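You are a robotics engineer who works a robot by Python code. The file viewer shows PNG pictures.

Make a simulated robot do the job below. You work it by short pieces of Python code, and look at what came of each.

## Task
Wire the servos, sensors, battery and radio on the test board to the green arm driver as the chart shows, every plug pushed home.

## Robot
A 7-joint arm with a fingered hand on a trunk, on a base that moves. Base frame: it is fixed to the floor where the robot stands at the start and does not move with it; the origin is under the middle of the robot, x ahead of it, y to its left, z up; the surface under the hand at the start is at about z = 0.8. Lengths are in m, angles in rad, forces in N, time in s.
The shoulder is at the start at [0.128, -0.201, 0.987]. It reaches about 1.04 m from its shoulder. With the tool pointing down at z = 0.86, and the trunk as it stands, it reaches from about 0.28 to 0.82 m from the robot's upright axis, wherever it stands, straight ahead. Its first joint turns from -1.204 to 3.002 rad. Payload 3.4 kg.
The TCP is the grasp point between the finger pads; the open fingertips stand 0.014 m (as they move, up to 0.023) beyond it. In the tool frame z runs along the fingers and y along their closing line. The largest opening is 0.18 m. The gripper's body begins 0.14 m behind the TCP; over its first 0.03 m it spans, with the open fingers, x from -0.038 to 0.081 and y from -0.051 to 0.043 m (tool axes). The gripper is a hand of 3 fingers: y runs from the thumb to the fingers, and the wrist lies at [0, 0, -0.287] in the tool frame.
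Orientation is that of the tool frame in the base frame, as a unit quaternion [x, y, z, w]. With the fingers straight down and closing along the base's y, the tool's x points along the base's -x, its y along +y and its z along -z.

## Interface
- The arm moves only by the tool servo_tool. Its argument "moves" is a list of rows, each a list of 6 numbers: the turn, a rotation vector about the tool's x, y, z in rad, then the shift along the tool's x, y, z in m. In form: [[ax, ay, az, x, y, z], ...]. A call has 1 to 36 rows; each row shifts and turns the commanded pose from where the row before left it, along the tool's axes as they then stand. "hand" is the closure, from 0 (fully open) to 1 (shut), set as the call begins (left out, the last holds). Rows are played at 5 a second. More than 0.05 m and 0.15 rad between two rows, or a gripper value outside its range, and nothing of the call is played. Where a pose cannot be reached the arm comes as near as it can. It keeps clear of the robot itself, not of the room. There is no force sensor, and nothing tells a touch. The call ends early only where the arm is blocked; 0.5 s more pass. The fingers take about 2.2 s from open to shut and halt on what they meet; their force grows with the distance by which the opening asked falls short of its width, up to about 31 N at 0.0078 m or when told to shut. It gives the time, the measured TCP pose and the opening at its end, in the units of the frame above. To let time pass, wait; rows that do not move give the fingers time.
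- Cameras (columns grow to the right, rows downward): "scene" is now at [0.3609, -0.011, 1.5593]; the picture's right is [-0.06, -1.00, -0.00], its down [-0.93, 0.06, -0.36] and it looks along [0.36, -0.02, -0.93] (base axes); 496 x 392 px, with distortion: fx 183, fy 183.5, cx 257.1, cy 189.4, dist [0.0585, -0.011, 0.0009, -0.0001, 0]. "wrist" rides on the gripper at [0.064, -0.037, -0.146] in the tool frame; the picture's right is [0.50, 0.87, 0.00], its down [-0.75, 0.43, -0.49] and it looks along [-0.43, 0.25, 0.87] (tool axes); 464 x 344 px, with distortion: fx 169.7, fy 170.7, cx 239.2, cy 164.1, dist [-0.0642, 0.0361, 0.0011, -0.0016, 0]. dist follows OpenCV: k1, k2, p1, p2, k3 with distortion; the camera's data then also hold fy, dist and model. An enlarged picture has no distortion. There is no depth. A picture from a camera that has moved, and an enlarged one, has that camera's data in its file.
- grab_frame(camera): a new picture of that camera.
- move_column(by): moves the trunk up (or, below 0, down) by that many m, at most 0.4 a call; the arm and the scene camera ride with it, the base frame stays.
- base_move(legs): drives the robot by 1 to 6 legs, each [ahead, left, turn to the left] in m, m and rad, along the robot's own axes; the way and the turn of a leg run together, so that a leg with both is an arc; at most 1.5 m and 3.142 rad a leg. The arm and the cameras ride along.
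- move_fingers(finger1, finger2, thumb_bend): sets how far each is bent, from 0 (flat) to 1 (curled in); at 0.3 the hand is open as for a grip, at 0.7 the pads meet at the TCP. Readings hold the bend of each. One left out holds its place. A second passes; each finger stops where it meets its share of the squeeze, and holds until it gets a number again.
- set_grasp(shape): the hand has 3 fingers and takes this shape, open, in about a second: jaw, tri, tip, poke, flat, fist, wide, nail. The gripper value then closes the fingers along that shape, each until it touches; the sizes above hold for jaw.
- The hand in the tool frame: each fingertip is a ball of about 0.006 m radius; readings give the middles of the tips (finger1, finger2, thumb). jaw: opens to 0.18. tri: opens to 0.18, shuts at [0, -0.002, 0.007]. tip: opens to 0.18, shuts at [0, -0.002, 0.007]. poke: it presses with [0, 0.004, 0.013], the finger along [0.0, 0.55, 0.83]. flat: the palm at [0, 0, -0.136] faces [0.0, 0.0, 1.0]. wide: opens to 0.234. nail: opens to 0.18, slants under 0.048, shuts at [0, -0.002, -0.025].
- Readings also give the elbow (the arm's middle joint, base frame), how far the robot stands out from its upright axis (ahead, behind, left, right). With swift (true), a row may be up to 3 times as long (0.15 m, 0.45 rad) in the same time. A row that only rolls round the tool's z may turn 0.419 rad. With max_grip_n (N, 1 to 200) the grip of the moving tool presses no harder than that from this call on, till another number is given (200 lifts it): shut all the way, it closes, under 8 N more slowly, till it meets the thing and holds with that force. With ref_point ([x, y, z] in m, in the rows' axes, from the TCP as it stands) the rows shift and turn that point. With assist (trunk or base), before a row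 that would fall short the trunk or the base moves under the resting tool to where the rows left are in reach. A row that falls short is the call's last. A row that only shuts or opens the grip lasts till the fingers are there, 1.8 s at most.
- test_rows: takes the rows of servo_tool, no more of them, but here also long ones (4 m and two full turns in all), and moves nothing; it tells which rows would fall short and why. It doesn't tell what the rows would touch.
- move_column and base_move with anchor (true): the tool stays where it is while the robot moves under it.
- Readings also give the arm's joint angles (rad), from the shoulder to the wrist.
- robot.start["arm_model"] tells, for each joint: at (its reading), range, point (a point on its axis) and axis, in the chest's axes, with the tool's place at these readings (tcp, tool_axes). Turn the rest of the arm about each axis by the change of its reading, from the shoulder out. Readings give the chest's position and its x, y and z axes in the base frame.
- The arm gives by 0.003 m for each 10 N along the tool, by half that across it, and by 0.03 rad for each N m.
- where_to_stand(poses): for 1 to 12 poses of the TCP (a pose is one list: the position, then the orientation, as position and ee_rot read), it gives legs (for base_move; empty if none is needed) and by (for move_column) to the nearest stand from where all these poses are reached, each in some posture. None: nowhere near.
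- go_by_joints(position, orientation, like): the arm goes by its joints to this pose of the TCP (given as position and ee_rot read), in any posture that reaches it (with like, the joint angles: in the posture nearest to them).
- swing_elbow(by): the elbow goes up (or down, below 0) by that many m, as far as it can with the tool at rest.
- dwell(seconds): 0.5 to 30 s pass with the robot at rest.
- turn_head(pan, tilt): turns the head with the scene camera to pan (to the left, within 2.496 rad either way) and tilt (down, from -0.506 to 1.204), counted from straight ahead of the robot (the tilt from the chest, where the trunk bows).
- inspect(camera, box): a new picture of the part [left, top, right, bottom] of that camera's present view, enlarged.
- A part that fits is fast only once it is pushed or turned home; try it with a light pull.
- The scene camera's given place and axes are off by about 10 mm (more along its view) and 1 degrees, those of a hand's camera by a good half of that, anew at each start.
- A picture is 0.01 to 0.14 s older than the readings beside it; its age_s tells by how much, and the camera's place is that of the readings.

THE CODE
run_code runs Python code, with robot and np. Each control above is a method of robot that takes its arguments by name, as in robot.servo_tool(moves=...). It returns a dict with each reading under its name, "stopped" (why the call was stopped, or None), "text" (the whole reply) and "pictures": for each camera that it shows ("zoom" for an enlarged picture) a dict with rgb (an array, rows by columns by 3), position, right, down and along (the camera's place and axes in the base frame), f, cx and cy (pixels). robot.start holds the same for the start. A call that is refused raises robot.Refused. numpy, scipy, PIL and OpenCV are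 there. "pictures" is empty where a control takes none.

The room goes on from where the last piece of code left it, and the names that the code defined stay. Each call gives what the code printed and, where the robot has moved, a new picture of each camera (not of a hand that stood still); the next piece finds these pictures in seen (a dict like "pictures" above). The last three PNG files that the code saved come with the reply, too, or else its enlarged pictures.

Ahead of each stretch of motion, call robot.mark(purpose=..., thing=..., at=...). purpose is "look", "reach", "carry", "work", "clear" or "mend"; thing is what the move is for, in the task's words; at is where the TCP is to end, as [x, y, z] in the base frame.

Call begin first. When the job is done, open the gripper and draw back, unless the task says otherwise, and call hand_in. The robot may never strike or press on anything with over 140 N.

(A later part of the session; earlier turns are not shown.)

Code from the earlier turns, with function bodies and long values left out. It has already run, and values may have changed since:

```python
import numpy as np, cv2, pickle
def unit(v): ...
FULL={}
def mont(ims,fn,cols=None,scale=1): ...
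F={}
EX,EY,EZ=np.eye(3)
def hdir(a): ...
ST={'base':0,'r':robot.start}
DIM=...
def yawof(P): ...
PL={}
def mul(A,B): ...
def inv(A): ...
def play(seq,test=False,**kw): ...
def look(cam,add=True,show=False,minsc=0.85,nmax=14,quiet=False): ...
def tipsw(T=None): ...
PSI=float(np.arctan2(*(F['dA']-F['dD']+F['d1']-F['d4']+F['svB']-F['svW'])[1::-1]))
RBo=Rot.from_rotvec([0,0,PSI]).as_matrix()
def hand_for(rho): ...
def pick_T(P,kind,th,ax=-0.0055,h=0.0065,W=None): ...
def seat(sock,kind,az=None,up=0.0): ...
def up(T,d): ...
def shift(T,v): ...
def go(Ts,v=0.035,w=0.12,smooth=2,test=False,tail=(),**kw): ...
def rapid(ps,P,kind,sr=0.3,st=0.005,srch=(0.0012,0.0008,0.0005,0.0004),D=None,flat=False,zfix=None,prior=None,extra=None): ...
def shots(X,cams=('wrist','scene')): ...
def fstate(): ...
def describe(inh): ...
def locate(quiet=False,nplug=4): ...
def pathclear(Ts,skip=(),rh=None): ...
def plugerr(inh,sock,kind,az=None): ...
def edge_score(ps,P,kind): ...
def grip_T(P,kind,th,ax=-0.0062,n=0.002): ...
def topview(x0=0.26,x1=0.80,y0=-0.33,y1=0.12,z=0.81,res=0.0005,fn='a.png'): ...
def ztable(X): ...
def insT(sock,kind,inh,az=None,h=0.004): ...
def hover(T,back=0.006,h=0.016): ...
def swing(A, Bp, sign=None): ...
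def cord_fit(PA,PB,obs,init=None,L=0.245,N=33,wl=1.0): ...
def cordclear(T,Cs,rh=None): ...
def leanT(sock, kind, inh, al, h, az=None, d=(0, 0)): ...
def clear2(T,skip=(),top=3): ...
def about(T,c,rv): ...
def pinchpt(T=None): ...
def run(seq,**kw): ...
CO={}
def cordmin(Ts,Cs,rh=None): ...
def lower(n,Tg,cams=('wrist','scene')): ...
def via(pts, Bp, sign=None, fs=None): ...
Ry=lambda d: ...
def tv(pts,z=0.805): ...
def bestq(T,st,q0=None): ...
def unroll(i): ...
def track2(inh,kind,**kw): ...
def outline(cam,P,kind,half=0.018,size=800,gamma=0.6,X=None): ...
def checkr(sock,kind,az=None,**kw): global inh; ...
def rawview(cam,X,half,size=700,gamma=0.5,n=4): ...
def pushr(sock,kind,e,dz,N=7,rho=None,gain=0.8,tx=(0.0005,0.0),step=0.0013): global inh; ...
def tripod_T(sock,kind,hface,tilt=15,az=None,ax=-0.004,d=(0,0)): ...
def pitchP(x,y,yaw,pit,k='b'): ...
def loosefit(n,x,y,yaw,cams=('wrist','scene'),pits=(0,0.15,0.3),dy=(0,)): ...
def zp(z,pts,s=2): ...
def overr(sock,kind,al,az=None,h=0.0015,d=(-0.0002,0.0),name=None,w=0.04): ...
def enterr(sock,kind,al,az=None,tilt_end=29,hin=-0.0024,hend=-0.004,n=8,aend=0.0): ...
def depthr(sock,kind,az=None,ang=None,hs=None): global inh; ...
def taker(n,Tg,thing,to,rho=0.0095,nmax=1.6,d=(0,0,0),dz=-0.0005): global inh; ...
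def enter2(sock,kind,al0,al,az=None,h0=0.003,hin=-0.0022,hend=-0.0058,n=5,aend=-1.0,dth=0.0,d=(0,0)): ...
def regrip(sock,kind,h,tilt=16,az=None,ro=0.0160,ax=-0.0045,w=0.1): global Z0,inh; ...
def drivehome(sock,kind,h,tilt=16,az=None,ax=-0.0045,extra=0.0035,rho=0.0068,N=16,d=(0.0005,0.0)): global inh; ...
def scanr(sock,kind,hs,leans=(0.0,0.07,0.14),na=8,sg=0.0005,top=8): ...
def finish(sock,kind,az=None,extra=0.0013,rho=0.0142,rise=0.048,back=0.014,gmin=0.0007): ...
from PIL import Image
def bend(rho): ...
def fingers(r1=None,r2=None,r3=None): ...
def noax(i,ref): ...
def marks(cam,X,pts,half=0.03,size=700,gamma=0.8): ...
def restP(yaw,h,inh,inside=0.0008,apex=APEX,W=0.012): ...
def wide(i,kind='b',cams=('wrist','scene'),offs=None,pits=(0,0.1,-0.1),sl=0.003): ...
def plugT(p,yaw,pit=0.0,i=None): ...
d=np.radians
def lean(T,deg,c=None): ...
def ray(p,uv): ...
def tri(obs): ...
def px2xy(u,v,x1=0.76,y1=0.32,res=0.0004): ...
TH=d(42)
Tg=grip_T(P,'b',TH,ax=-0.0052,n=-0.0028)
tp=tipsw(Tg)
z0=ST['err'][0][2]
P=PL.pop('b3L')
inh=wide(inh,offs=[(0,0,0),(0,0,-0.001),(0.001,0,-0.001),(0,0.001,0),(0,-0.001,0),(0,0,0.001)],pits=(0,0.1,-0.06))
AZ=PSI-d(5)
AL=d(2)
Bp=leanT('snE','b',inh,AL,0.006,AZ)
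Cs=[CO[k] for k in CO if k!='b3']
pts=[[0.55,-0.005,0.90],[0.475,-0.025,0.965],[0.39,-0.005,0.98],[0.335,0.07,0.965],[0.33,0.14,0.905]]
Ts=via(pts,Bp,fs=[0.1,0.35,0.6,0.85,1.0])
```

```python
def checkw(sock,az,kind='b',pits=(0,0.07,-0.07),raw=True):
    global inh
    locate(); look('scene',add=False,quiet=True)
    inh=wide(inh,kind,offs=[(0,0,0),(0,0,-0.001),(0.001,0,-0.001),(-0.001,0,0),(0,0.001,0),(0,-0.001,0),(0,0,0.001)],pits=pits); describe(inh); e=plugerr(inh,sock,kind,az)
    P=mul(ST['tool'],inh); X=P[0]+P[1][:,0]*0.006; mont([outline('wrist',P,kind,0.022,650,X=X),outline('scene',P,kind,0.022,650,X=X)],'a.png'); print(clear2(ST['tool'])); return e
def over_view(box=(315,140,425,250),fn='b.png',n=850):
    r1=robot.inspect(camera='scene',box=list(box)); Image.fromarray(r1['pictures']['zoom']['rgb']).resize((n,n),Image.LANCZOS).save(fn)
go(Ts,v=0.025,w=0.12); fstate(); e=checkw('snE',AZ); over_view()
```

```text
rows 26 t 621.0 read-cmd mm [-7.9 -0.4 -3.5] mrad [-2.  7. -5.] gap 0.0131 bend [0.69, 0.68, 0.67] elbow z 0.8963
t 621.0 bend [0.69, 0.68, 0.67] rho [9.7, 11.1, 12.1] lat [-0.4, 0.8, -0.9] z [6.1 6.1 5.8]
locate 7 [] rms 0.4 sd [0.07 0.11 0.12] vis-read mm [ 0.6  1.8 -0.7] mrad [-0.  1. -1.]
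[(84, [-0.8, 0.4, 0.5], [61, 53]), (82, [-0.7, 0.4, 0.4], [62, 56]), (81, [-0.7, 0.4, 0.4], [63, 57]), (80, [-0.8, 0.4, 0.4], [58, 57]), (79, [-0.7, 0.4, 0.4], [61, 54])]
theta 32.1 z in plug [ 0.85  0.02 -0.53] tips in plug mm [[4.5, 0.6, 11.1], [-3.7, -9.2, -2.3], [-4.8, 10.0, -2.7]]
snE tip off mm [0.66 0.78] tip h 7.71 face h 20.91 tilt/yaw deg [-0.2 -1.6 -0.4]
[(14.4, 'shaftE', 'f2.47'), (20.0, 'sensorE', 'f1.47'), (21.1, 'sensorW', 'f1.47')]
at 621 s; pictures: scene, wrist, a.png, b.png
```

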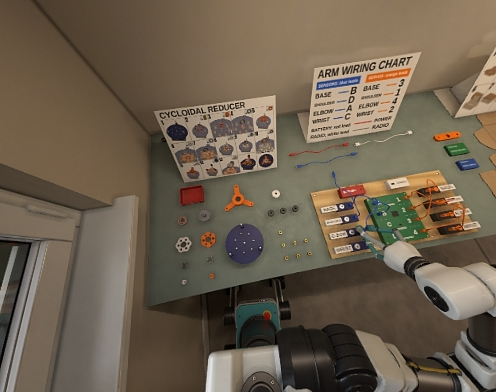

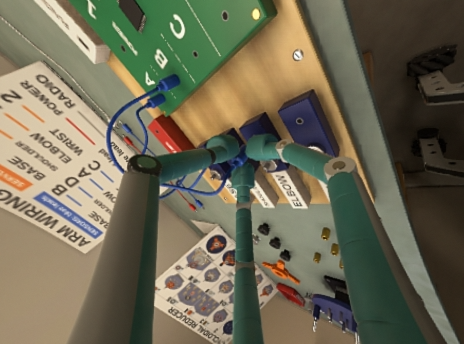

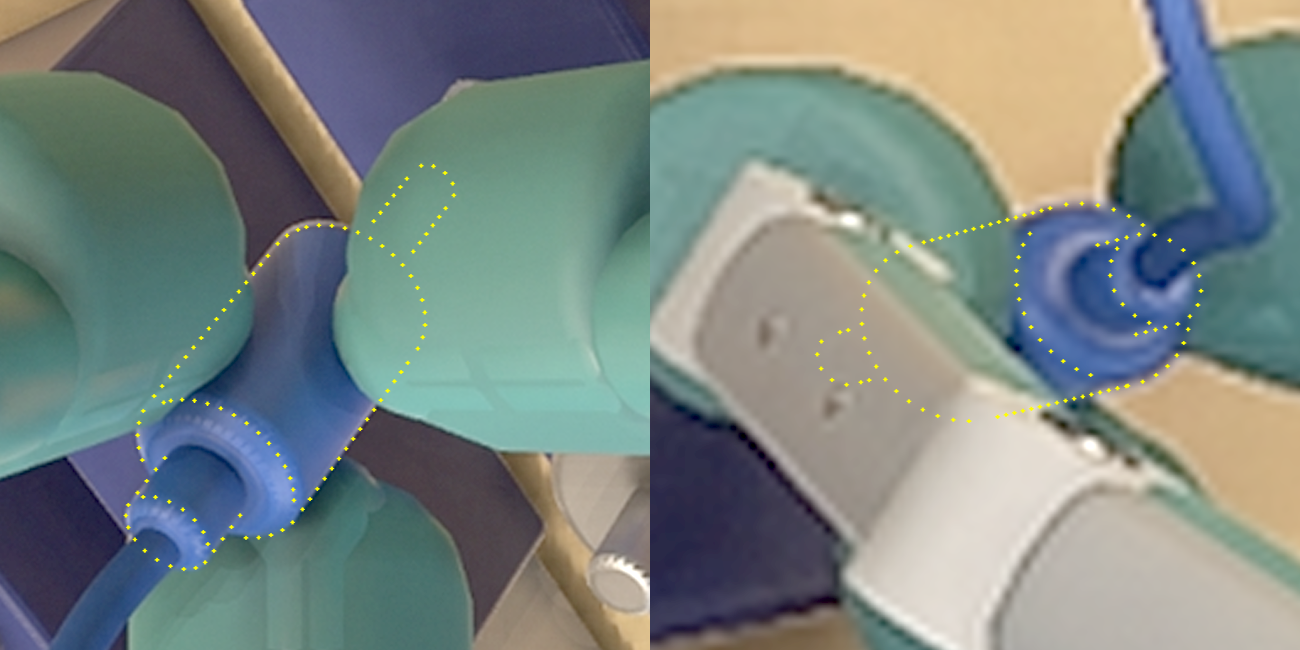

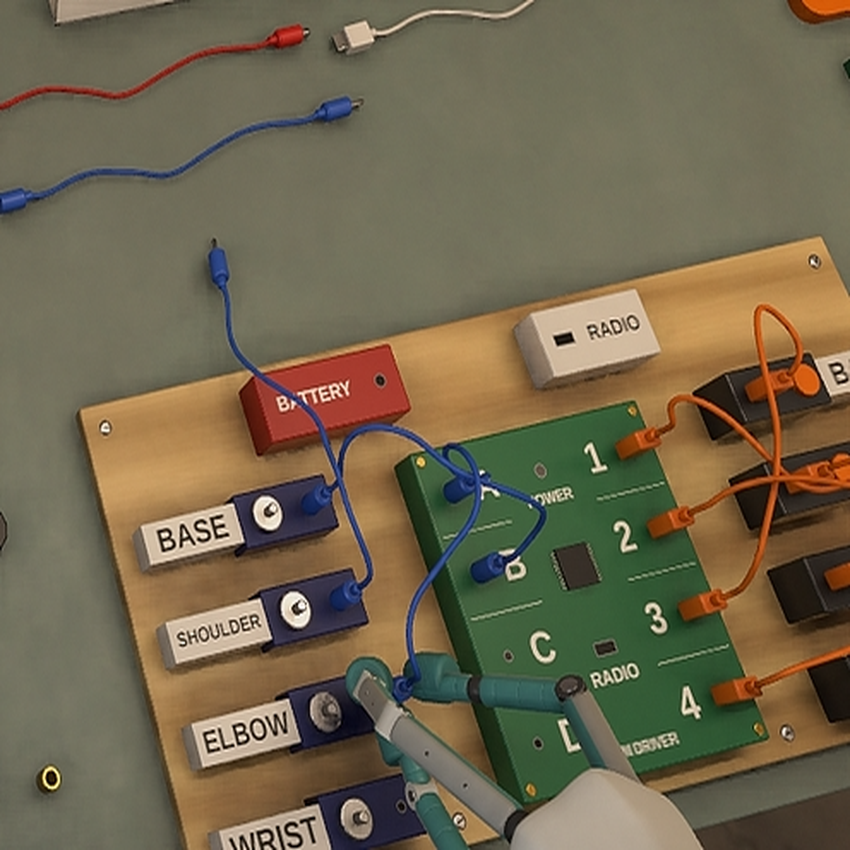

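```python
print(ST['r']['elbow'],ST['r']['joint angles'])
T1=leanT('snE','b',inh,0,0.0015,AZ); robot.mark(purpose='work',thing='push plug into the ELBOW sensor',at=[float(x) for x in insT('snE','b',inh,AZ,h=0)[0]])
go([up(T1,0.002),T1],v=0.004,w=0.04,smooth=1); fstate(); e=checkw('snE',AZ,pits=(0,0.04,-0.04))
```

```text
[-0.0614, 0.0154, 0.8963] [-0.459, 1.114, 1.545, 2.365, -1.555, 1.707, 1.356]
rows 4 t 622.2 read-cmd mm [-8.1  0.9 -2. ] mrad [-2.  4. -2.] gap 0.0136 bend [0.69, 0.68, 0.67] elbow z 0.8992
t 622.2 bend [0.69, 0.68, 0.67] rho [9.7, 11.1, 12.1] lat [-0.4, 0.8, -0.9] z [6.1 6.1 5.8]
locate 7 [] rms 0.4 sd [0.07 0.11 0.12] vis-read mm [ 0.4  0.8 -1.6] mrad [ 2. -0.  0.]
[(73, [0.4, 0.0, 0.1], [55, 50]), (73, [0.4, -0.0, 0.1], [53, 51]), (73, [0.4, -0.0, 0.1], [55, 49]), (72, [0.4, 0.0, 0.1], [54, 53]), (72, [0.4, 0.0, 0.2], [55, 53])]
theta 33.8 z in plug [ 0.83  0.01 -0.56] tips in plug mm [[4.4, 0.6, 10.9], [-4.3, -9.2, -2.3], [-5.1, 10.1, -2.7]]
snE tip off mm [-1.11  0.15] tip h 1.75 face h 14.95 tilt/yaw deg [-0.4  1.5  0.2]
[(10.6, 'shaftE', 'f2.47'), (15.0, 'sensorE', 'f1.0'), (16.4, 'sensorW', 'f1.47')]
at 622 s; pictures: scene, wrist, a.png
```

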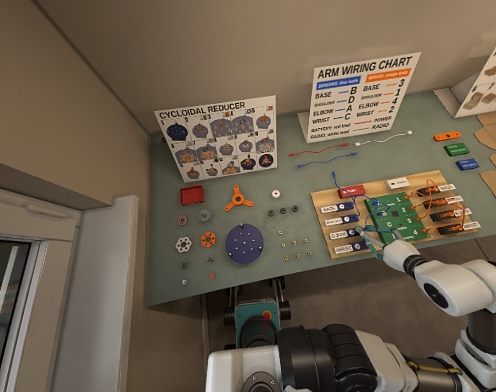

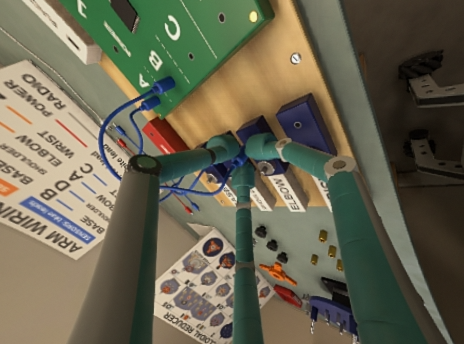

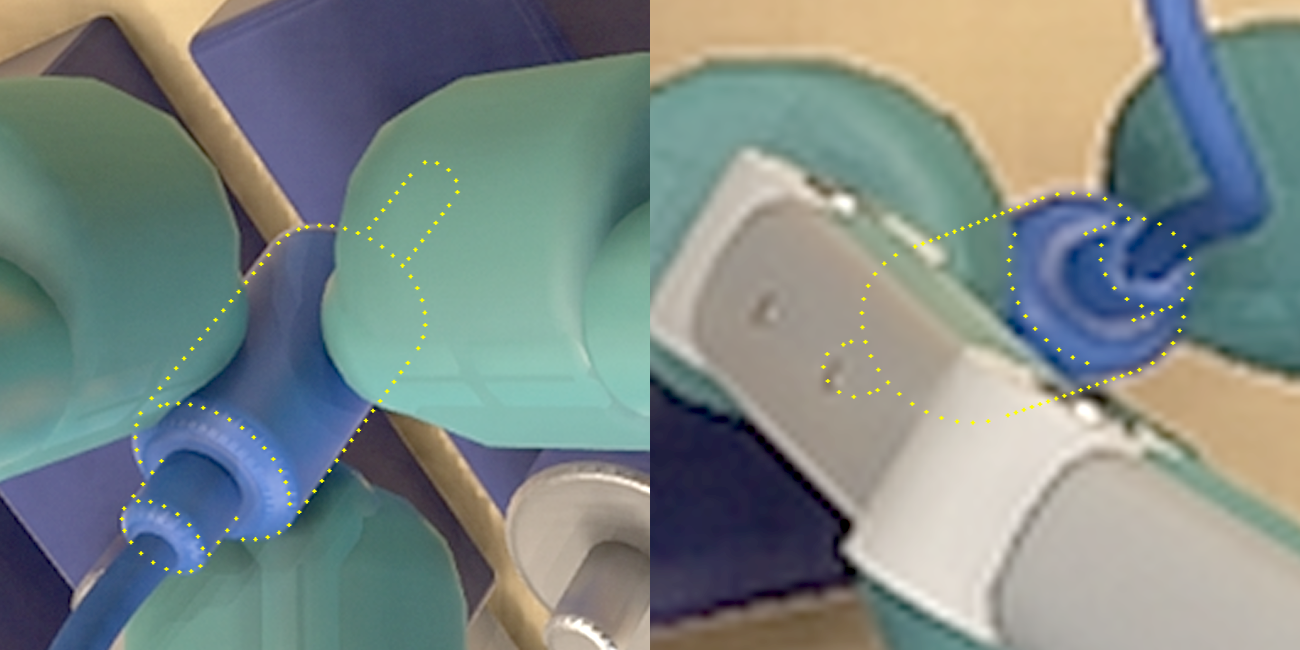

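```python
def avgfit(i,sock,kind='b',cams=('wrist','scene'),n=4,pits=(0,0.05,-0.05,0.1,-0.1)):
    P0=mul(ST['tool'],i); D=DIM[kind]; res=[]; ST['parts']=(0,2)
    for k in range(n):
        ps=shots(P0[0],cams); out=[]
        for p in ps: p.pop('occ',None)
        for pt in pits:
            for yw in (0,0.04,-0.04):
                S=about(P0,P0[0]-P0[1][:,0]*0.008,P0[1][:,1]*pt+P0[1][:,2]*yw); Pc,info,E=rapid(ps,S,kind,sr=0.2,st=0.004,srch=(0.0012,0.0008,0.0005,0.0004)); out.append((edge_score(ps,Pc,kind),Pc))
        m=max(o[0] for o in out); res+=[o for o in out if o[0]>m-3]
    tip=np.array([(o[1][0]+o[1][1][:,0]*(D['L']/2+D['tl'])-F[sock])@RBo for o in res])*1e3; print(len(res),'tip mean',tip.mean(0).round(2),'sd',tip.std(0).round(2))
    a=unit(np.mean([o[1][1][:,0] for o in res],0)); c=np.mean([o[1][0] for o in res],0); l=unit(P0[1][:,1]-a*(a@P0[1][:,1]))
    return unroll(mul(inv(ST['tool']),(c,np.stack([a,l,np.cross(a,l)],1))))
i1=avgfit(inh,'snE'); describe(i1); plugerr(i1,'snE','b',AZ); i2=avgfit(inh,'snE',cams=('wrist',)); describe(i2)
```

```text
49 tip mean [-1.52  0.11  1.73] sd [0.25 0.05 0.03]
theta 34.3 z in plug [ 0.83  0.01 -0.56] tips in plug mm [[4.5, 0.5, 10.7], [-4.3, -9.2, -2.5], [-5.2, 10.0, -2.8]]
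snE tip off mm [-1.52  0.11] tip h 1.73 face h 14.92 tilt/yaw deg [-0.4  2.   0.2]
22 tip mean [-1.54 -0.25  3.22] sd [0.22 0.14 0.31]
theta 31.7 z in plug [ 0.85  0.02 -0.52] tips in plug mm [[5.5, -0.2, 9.8], [-2.6, -10.0, -3.7], [-3.7, 9.2, -4.1]]
at 622 s; pictures: 8765_zoom.png, 8766_zoom.png, 8767_zoom.png
```

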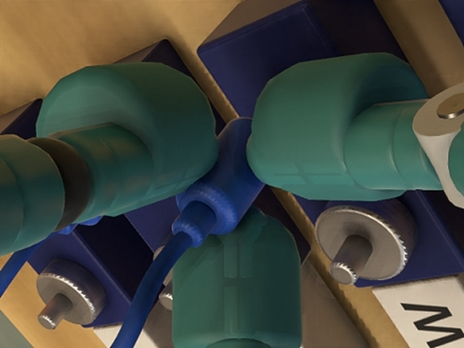

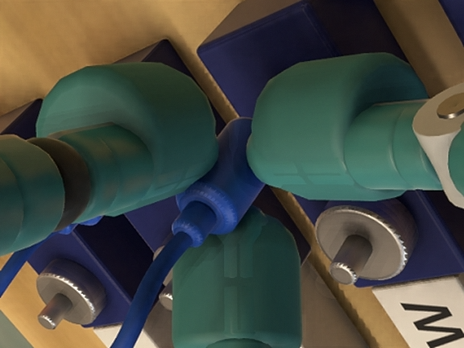

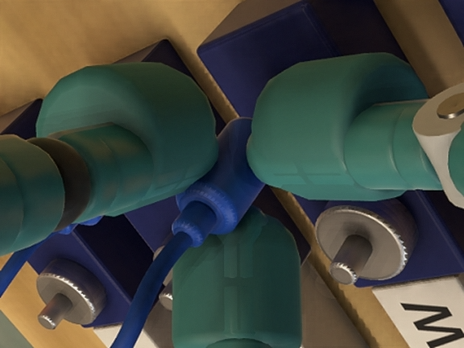

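```python
inh=i1; z0=ST['err'][0][2]; run([leanT('snE','b',inh,d(0.5),h,AZ,d=(-0.0002,0)) for h in (0.0016,0.0008,-0.0002,-0.0014,-0.0028)]); fstate(); print('give',(ST['err'][0][2]-z0)*1e3); e=checkw('snE',AZ,pits=(0,0.05,-0.05))
```

```text
rows 5 t 623.7 read-cmd mm [-8.9  0.1 -3.6] mrad [-3.  3. -3.] gap 0.0137 bend [0.69, 0.68, 0.67] elbow z 0.8855
t 623.7 bend [0.69, 0.68, 0.67] rho [9.7, 11.1, 12.1] lat [-0.4, 0.8, -0.9] z [6.1 6.1 5.8]
give -1.6328670748888552
locate 7 [] rms 0.44 sd [0.06 0.1  0.11] vis-read mm [ 1.   1.7 -0.5] mrad [1. 0. 3.]
[(70, [-0.4, -0.2, -0.2], [52, 47]), (69, [-0.4, -0.3, -0.3], [55, 49]), (68, [-0.4, -0.2, -0.2], [55, 48]), (68, [-0.5, -0.3, -0.2], [54, 49]), (68, [-0.4, -0.2, -0.2], [55, 49])]
theta 33.9 z in plug [ 0.83  0.02 -0.56] tips in plug mm [[4.8, 0.8, 10.9], [-3.8, -9.1, -2.3], [-4.8, 10.2, -2.7]]
snE tip off mm [0.07 0.55] tip h -2.92 face h 10.28 tilt/yaw deg [0.5 0.  0.1]
[(7.6, 'shaftE', 'f2.47'), (9.6, 'sensorE', 'f1.0'), (11.5, 'sensorW', 'f1.48')]
at 624 s; pictures: scene, wrist, a.png
```

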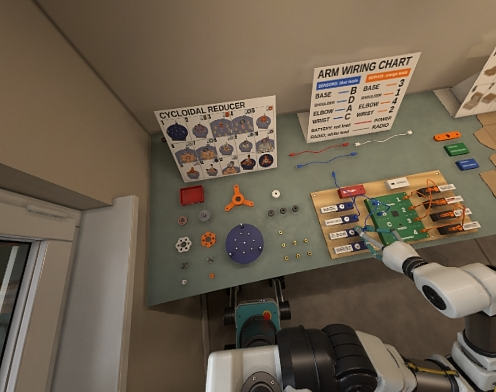

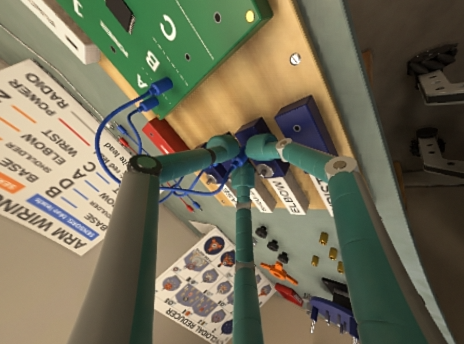

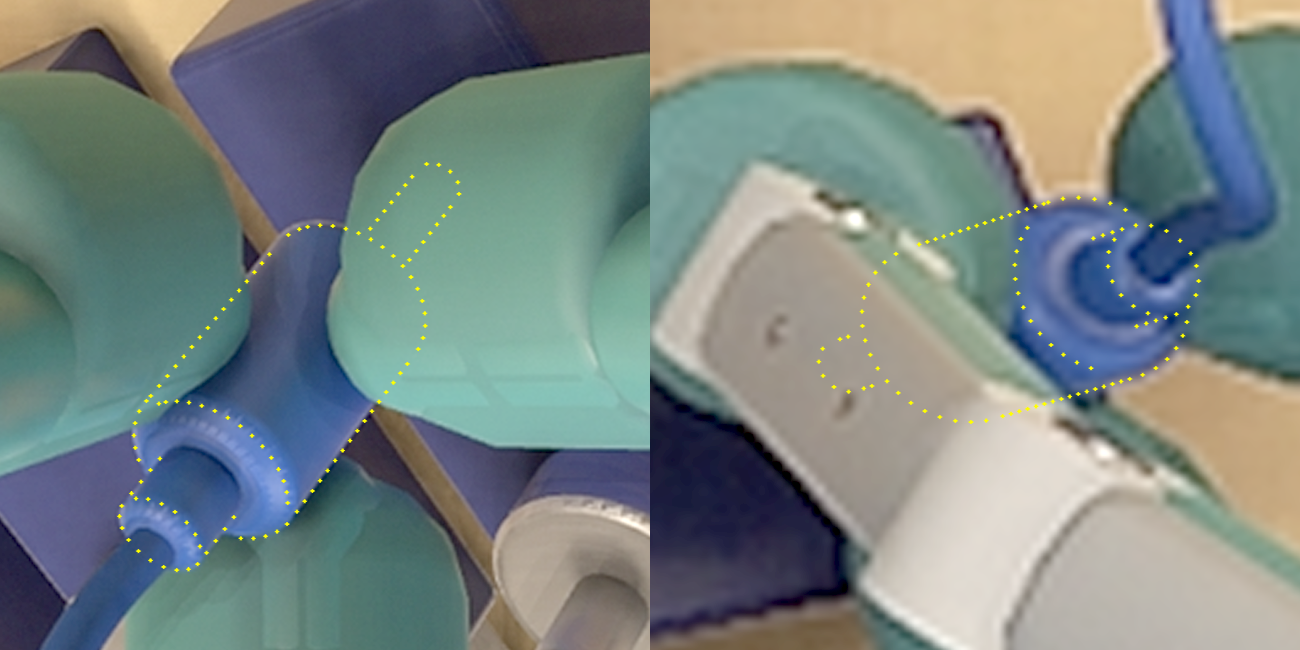

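```python
Z0=ST['err'][0][2]; A=ST['tool']; c=pinchpt(A); u=hdir(AZ)
def feed(dz,tl,ro=0.0,bias=0.0006,dxy=(0,0),n=6,az=None,sock=None):
    A=ST['tool']; c=pinchpt(A); u=hdir(AZ if az is None else az); ax=mul(A,inh)[0]
    return [about(shift(about(A,c,np.cross(EZ,u)*tl*k),-EZ*dz*k+(u*bias+RBo@np.r_[dxy,0])*k),ax,EZ*ro*k) for k in np.arange(1,n+1)/n]
for tl in (10,16):
    for ro in (0,-12,12):
        T=feed(0.0113,d(tl),d(ro))[-1]; print(tl,ro,clear2(T),cordclear(T,Cs)[:2])
```

```text
10 0 [(0.8, 'sensorE', 'f1.0'), (2.6, 'shaftE', 'f2.49'), (6.4, 'sensorW', 'f1.48')] (np.float64(39.6), 'f2.47')
10 -12 [(0.8, 'sensorE', 'f1.0'), (5.2, 'shaftE', 'f2.49'), (6.8, 'sensorE', 'f2.0')] (np.float64(35.7), 'f2.47')
10 12 [(0.8, 'sensorE', 'f1.0'), (2.1, 'shaftE', 'f2.49'), (6.5, 'sensorW', 'f1.48')] (np.float64(38.3), 'th.47')
16 0 [(2.4, 'sensorE', 'f1.0'), (3.1, 'shaftE', 'f2.49'), (6.9, 'sensorE', 'f2.0')] (np.float64(38.8), 'f2.47')
16 -12 [(2.4, 'sensorE', 'f1.0'), (6.4, 'shaftE', 'f2.49'), (6.9, 'sensorE', 'f2.0')] (np.float64(34.8), 'f2.47')
16 12 [(1.8, 'shaftE', 'f2.49'), (2.4, 'sensorE', 'f1.0'), (6.9, 'knobE', 'f2.47')] (np.float64(37.3), 'th.47')
at 624 s; pictures: none, as the robot has not moved
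```

```python
P=mul(ST['tool'],inh); seq=feed(0.0058,d(17),d(-10),bias=0.0008,dxy=(0,-0.0003),n=7); print(go([seq[-1]],v=0.002,w=0.05,test=True)); run(seq); AZ-=d(10); fstate(); print('give',(ST['err'][0][2]-Z0)*1e3); inh=unroll(mul(inv(ST['tool']),up(P,-0.0052))); Ps,h,e=depthr('snE','b')
```

```text
every row is in reach
rows 7 t 625.7 read-cmd mm [-6.6  1.2 -1.2] mrad [-6.  1. -6.] gap 0.0133 bend [0.7, 0.67, 0.67] elbow z 0.9649
t 625.7 bend [0.7, 0.67, 0.67] rho [6.6, 11.8, 10.8] lat [-0.4, 0.9, -0.2] z [6.  6.9 5.9]
give 2.405100711620367
locate 6 ['snlE', 'snlS', 'batT'] rms 0.31 sd [0.1  0.13 0.12] vis-read mm [-0.8  0.8 -0.8] mrad [-1. -1.  2.]
snE face h 8.35 expected 7.3 tilt [3.2 1. ] [47, 44] [(55, np.float64(8.4)), (55, np.float64(8.3)), (55, np.float64(8.1)), (52, np.float64(8.2)), (44, np.float64(9.1)), (41, np.float64(8.7))]
rear off mm [1.68 0.33] gap if upright 8.37
theta 20.0 z in plug [ 0.94 -0.01 -0.34] tips in plug mm [[1.7, 0.9, 9.8], [-2.1, -9.3, -3.0], [-2.4, 9.7, -1.6]]
[(9.0, 'shaftE', 'f2.48'), (11.3, 'sensorE', 'f1.0'), (13.9, 'sensorE', 'f2.0')]
at 626 s; pictures: scene, wrist, a.png
```

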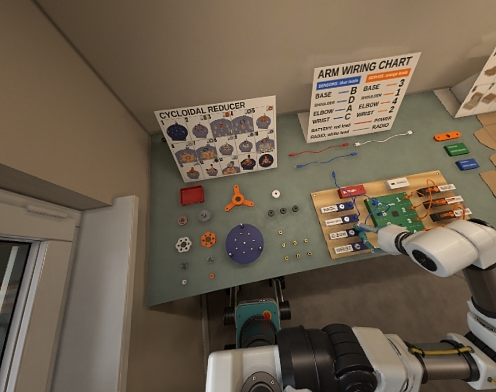

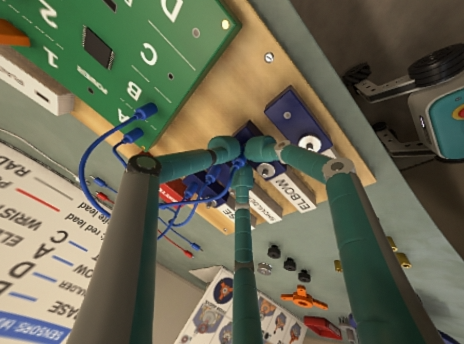

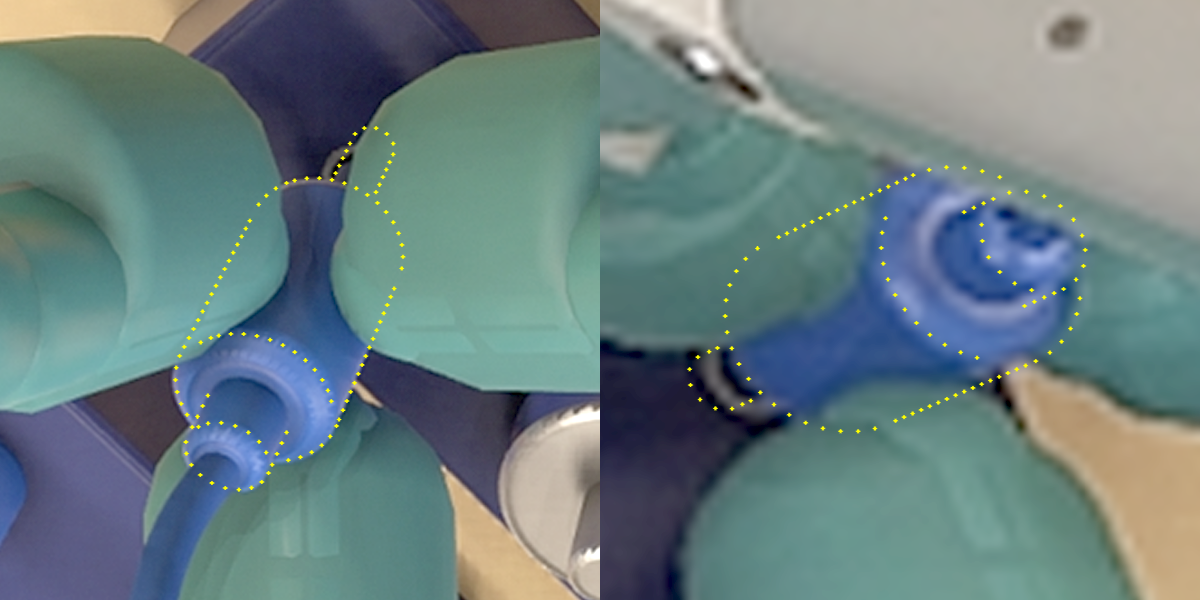

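```python
Ps,h,e=pushr('snE','b',e,0.0085,N=16,rho=0.0068,tx=(0.0002,0.0),gain=1.0)
```

```text
rows 8 t 627.8 read-cmd mm [-8.1  0.9  0. ] mrad [-8. -2. -7.] gap 0.0133 bend [0.71, 0.68, 0.67] elbow z 0.9557
t 627.8 bend [0.71, 0.68, 0.67] rho [5.6, 12.1, 10.7] lat [0.1, 1.3, 0.1] z [4.8 4.7 4.9]
arm gives 3.6
locate 6 ['snlE', 'snlS', 'snlB'] rms 0.47 sd [0.09 0.12 0.12] vis-read mm [ 0.5  0.9 -2.1] mrad [ 1. -1.  0.]
snE face h 0.35 expected -0.3 tilt [0.7 0.7] [43, 32] [(41, np.float64(0.3)), (36, np.float64(-0.3)), (35, np.float64(-0.2)), (18, np.float64(3.7))]
rear off mm [0.29 0.12] gap if upright 0.35
theta 17.7 z in plug [ 0.95  0.   -0.3 ] tips in plug mm [[0.5, 0.8, 9.8], [-3.4, -8.9, -2.3], [-2.7, 10.3, -0.6]]
[(4.1, 'sensorE', 'f1.0'), (5.7, 'shaftE', 'f2.49'), (7.4, 'sensorE', 'th.0')]
at 628 s; pictures: scene, wrist, a.png
```

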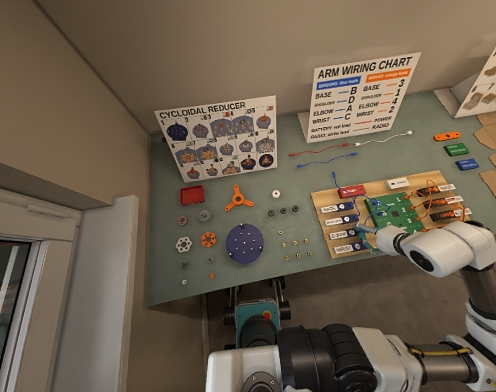

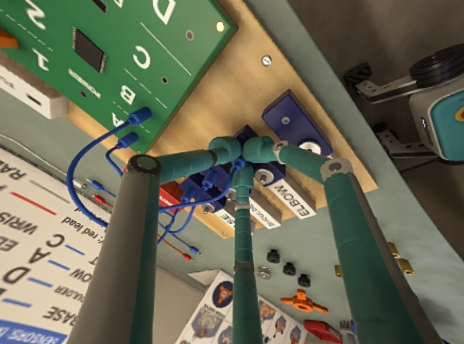

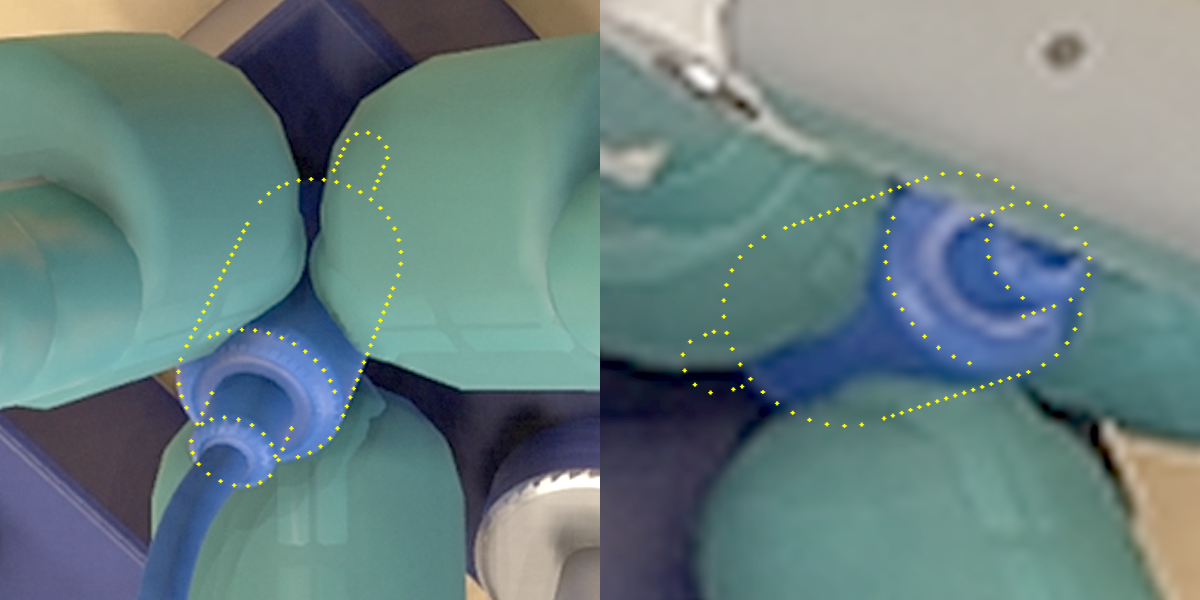

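```python
Ps,h,e=pushr('snE','b',np.zeros(2),0.0024,N=16,tx=(0,0))
```

```text
rows 3 t 629.1 read-cmd mm [-7.3  1.5  0.3] mrad [-8. -2. -7.] gap 0.0133 bend [0.7, 0.68, 0.67] elbow z 0.9577
t 629.1 bend [0.7, 0.68, 0.67] rho [5.6, 12.1, 10.7] lat [0.1, 1.3, 0.1] z [4.8 4.7 4.9]
arm gives 3.9
locate 6 ['snlE', 'snlS', 'snlB'] rms 0.29 sd [0.08 0.12 0.11] vis-read mm [-0.2  0.5 -1.5] mrad [ 1. -2. -0.]
snE face h -0.92 expected -1.2 tilt [-0.3  1.4] [45, 37] [(42, np.float64(-0.9)), (40, np.float64(-0.7)), (31, np.float64(-0.2)), (23, np.float64(2.1))]
rear off mm [-0.04  0.32] gap if upright -0.92
theta 16.7 z in plug [ 0.96 -0.01 -0.29] tips in plug mm [[0.6, 0.7, 9.5], [-3.2, -9.0, -2.7], [-2.3, 10.1, -0.9]]
[(2.5, 'sensorE', 'f1.0'), (5.1, 'shaftE', 'f2.49'), (5.9, 'sensorE', 'f2.0')]
at 629 s; pictures: scene, wrist, a.png
```

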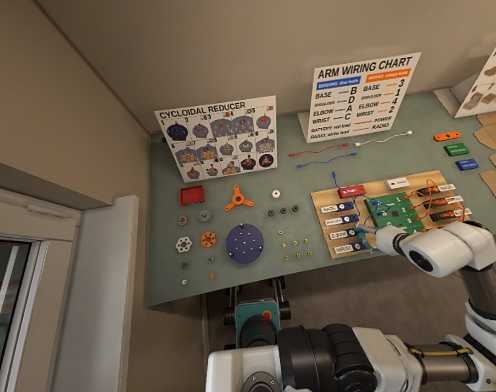

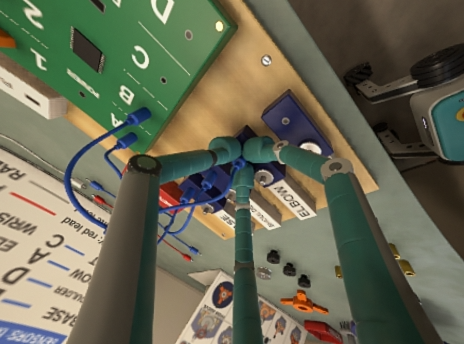

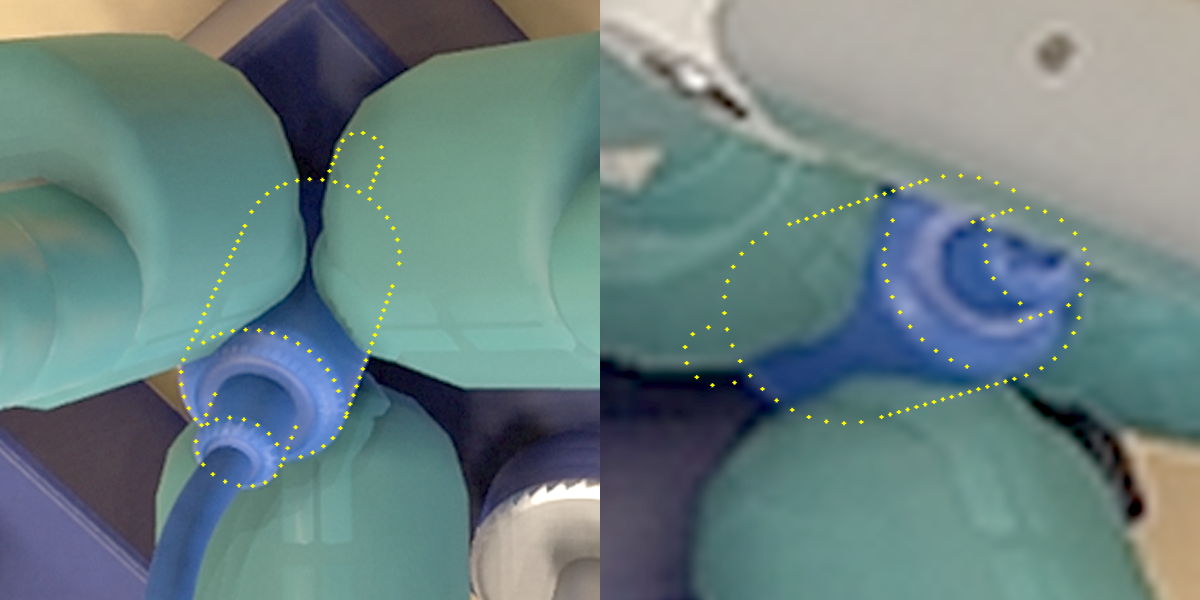

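```python
ok=finish('snE','b',az=AZ,back=0.016,rise=0.05)
```

```text
rows 1 t 629.9 read-cmd mm [-7.4  1.5  1.3] mrad [-7. -6. -6.] gap 0.0134 bend [0.7, 0.68, 0.67] elbow z 0.9581
extra give 1.0
rows 4 t 631.4 read-cmd mm [-6.5  0.7 -2.6] mrad [-7.  3. -7.] gap 0.0123 bend [0.69, 0.67, 0.67] elbow z 0.9572
t 631.4 bend [0.69, 0.67, 0.67] rho [8.2, 12.2, 10.5] lat [-0.4, 0.2, 0.1] z [5.6 6.7 6.5]
rows 7 t 633.7 read-cmd mm [-7.8  1.  -2.1] mrad [-9.  2. -7.] gap 0.0175 bend [0.66, 0.66, 0.66] elbow z 0.974
locate 7 [] rms 0.38 sd [0.17 0.32 0.15] vis-read mm [-0.5  1.5 -1. ] mrad [ 0. -2.  1.]
snE seated: face h mm -1.21 off [-0.05  0.03] tilt/yaw [ 0.4  0.1 -0.2] [43] scores [(25, np.float64(-1.2)), (17, np.float64(-3.9)), (13, np.float64(-4.5))]
snE seated: face h mm -3.73 off [ 0.05 -0.05] tilt/yaw [-2.8  9.8  0.4] [35, 0] scores [(17, np.float64(-3.9)), (16, np.float64(-0.6)), (14, np.float64(-4.5))]
at 634 s; pictures: scene, wrist, a.png
```

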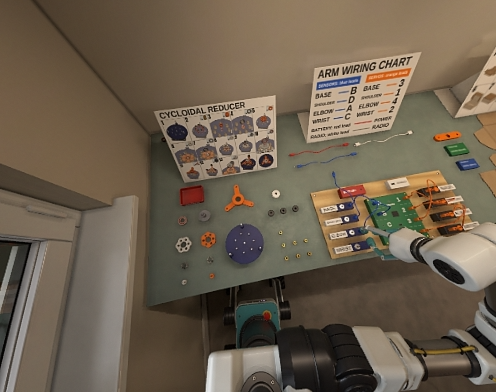

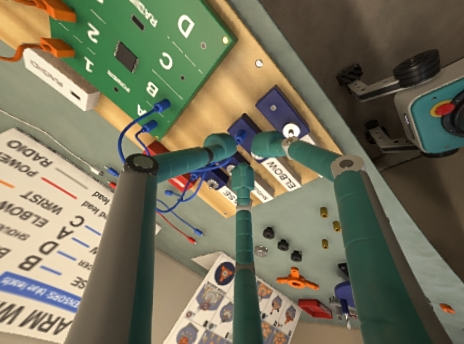

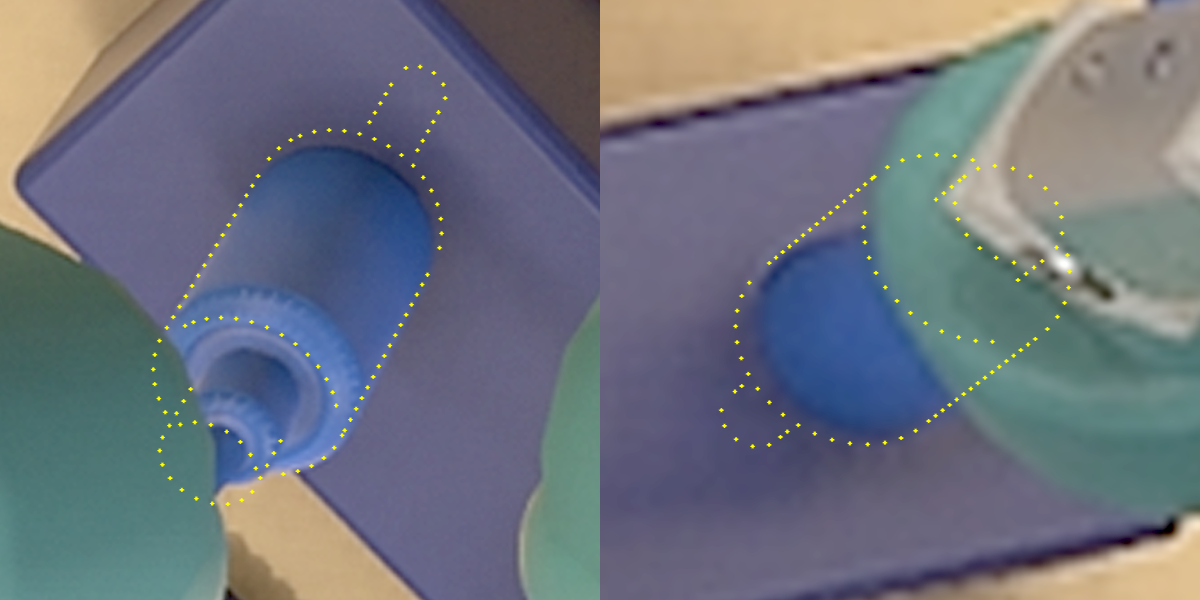

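```python
S=seat('snE','b',None,-0.001); mont([outline('wrist',S,'b',0.018,600),outline('scene',S,'b',0.018,600)],'a.png'); im=topview(0.26,0.76,-0.12,0.40,z=0.808,res=0.0005,fn='b.png')
r2=robot.inspect(camera='wrist',box=[90,80,290,230]); Image.fromarray(r2['pictures']['zoom']['rgb']).resize((1000,750),Image.LANCZOS).save('c.png')
```

```text
at 634 s; pictures: a.png, b.png, c.png
```

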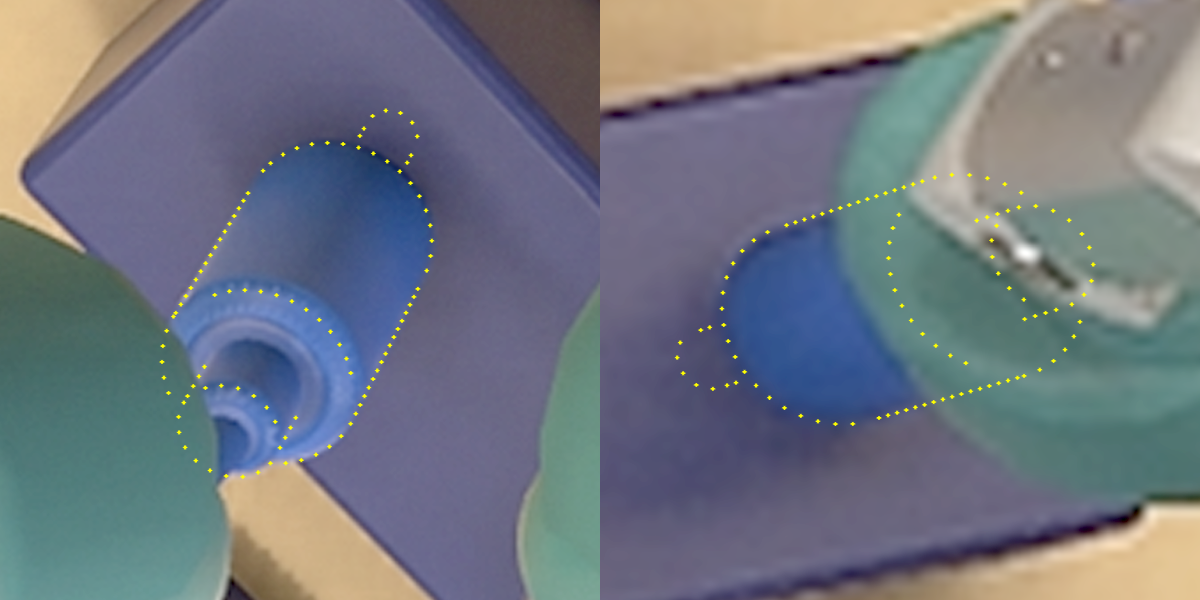

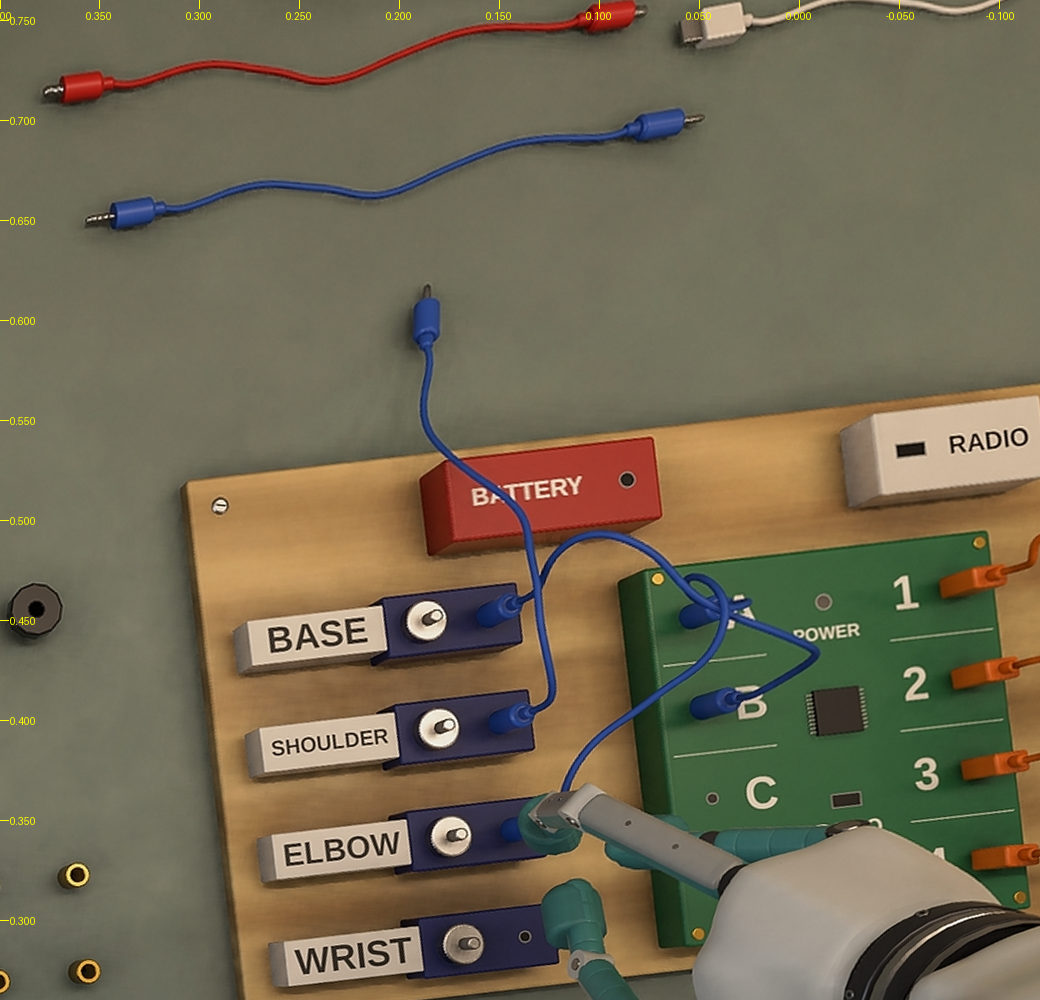

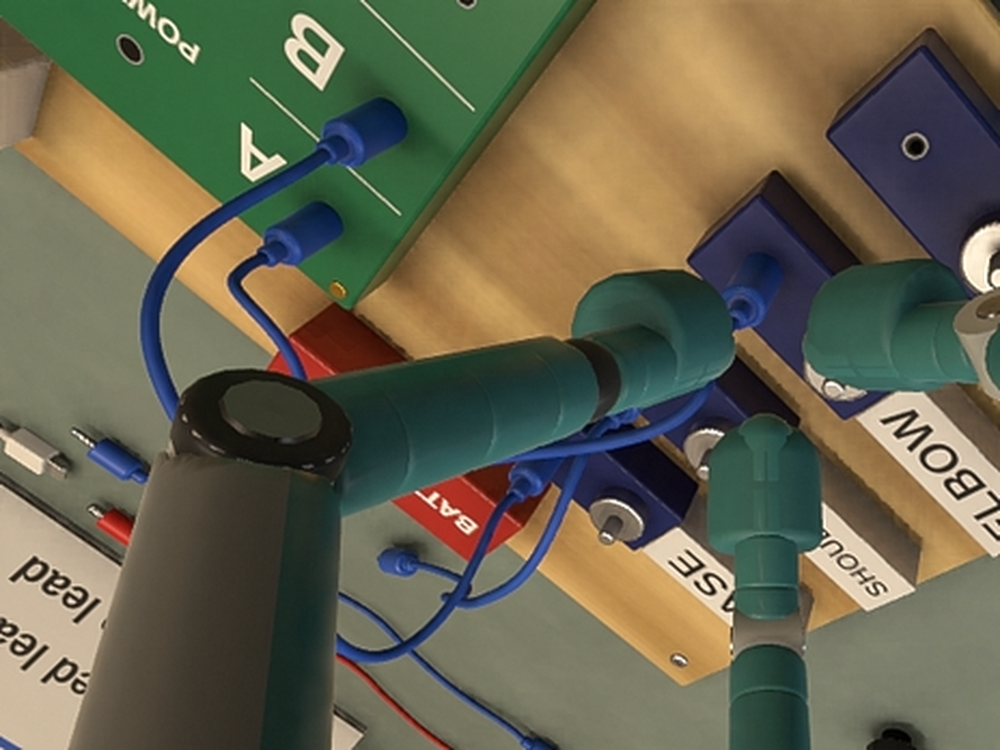

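```python
X=lambda u,v:(0.76-v*0.0005,0.40-u*0.0005); W=lambda pts:(FULL['wrist'],[(90+u/5,80+v/5) for u,v in pts])
CO['b1']=cord_fit(seat('snB','b'),seat('dB','b'),[tv([X(*p) for p in [(535,592),(548,560),(575,538),(610,536),(650,555),(690,588),(740,613),(790,635),(817,654),(790,680),(750,700)]],0.808),W([(280,175),(210,225),(165,280),(150,330),(165,400),(345,650),(380,655),(430,630),(470,570),(500,515)])],init=[[0.46,0.158,0.912],[0.444,0.112,0.93],[0.416,0.072,0.915]])
CO['b3']=cord_fit(seat('dA','b'),seat('snE','b'),[tv([X(*p) for p in [(748,601),(700,606),(682,592),(695,576),(717,590),(725,615),(710,655),(660,695),(600,740),(568,790)]],0.808),W([(250,265),(235,290),(260,320),(295,360),(520,455),(600,447),(670,425),(705,395)])],init=[[0.452,0.09,0.885],[0.45,0.12,0.915],[0.41,0.115,0.93],[0.365,0.145,0.90]])
for k in ('b1','b3'): print(k,CO[k][::4].round(3).tolist())
P=loosefit('b4R',0.699,0.070,-1.41,cams=('scene',),pits=(0,0.1)); PL['b4R']=pitchP(P[0][0],P[0][1],yawof(P),0.0)
TH=d(60); Tg=pick_T(PL['b4R'],'b',TH,ax=-0.0045,h=0.0060); H=hover(Tg); A=ST['tool']; f,an,ro=swing(A,H); print(np.degrees([an,ro])); Cs=list(CO.values())
Ts=[(np.array([0.335,0.14,0.96]),f(0.05)),(np.array([0.42,0.11,1.0]),f(0.3)),(np.array([0.58,0.09,0.95]),f(0.75)),(H[0]+[-0.012,0.004,0.03],f(0.98)),H]
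print(pathclear(Ts,rh=[0.0165]*3),cordmin(Ts,Cs,[0.0165]*3),go(Ts+[Tg],test=True))
```

```text
b1 [[0.446, 0.169, 0.858], [0.452, 0.174, 0.886], [0.458, 0.171, 0.913], [0.445, 0.15, 0.928], [0.427, 0.127, 0.931], [0.415, 0.1, 0.93], [0.407, 0.076, 0.917], [0.402, 0.069, 0.889], [0.401, 0.067, 0.86]]
b3 [[0.445, 0.072, 0.86], [0.439, 0.088, 0.879], [0.441, 0.113, 0.891], [0.439, 0.121, 0.917], [0.413, 0.123, 0.927], [0.392, 0.136, 0.912], [0.375, 0.152, 0.897], [0.352, 0.163, 0.884], [0.343, 0.157, 0.858]]
b4R [0.6992 0.0699 0.806 ] yaw -1.408 pitch -0.1 [173] [107, 106]
[  28.1855 -111.9001]
(((6.7, 'b4R', 'f2.0'), 51), 52) (19.5, 'f2.0', 0) would fall short: row 3, 4, 5, 6, 7, 8, 10, 11, 12 (row 3: joint 1, 6 at its end (1 is at the shoulder); short by 0.018 m and 0.052 rad; another posture of the arm reaches the last pose; with assist the robot looks for a place from which the rows are in reach)
at 634 s; pictures: scene, wrist, a.png
```

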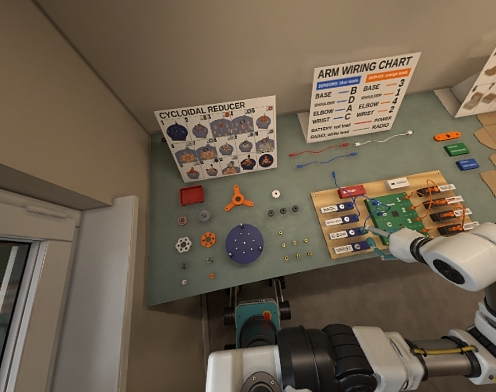

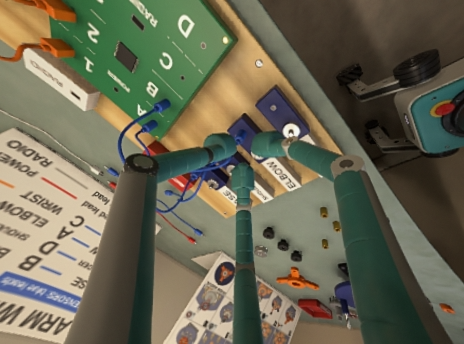

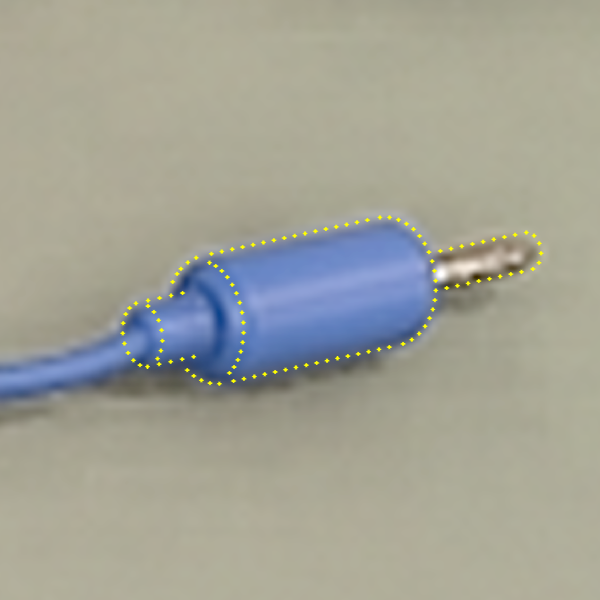

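```python
r=ST['r']; cur=tuple(r['robot x, y, heading']); ch=(np.array(r['chest position']),np.array(r['chest axes']).T)
print(r['joint angles']); m=bestq(Tg,cur,[-0.58,2.1,0.93,1.4,-1.78,1.48,-0.59]); print(m[0],m[1].round(2),m[2].round(2))
for l1,l2,l3 in ((15,20,12),(20,25,15)):
    Ts=[(np.array([0.337,0.135,0.955]),Ry(l1)@f(0.05)),(np.array([0.42,0.10,0.99]),Ry(l2)@f(0.3)),(np.array([0.58,0.09,0.94]),Ry(l3)@f(0.75)),(H[0]+[-0.012,0.004,0.03],f(0.98)),H]
    print(pathclear(Ts,rh=[0.0165]*3),cordmin(Ts,Cs,[0.0165]*3),go(Ts+[Tg],test=True))
```

```text
[-0.443, 1.419, 1.536, 2.199, -1.429, 1.99, 1.677]
0.14827926787048681 [-0.84  2.41  1.09  0.92 -1.74  1.55 -0.55] [0.33 0.14 1.09]
(((6.7, 'b4R', 'f2.0'), 50), 51) (19.1, 'f2.0', 0) every row is in reach
(((6.7, 'b4R', 'f2.0'), 50), 51) (19.2, 'f2.0', 0) every row is in reach
at 634 s; pictures: scene, wrist
```

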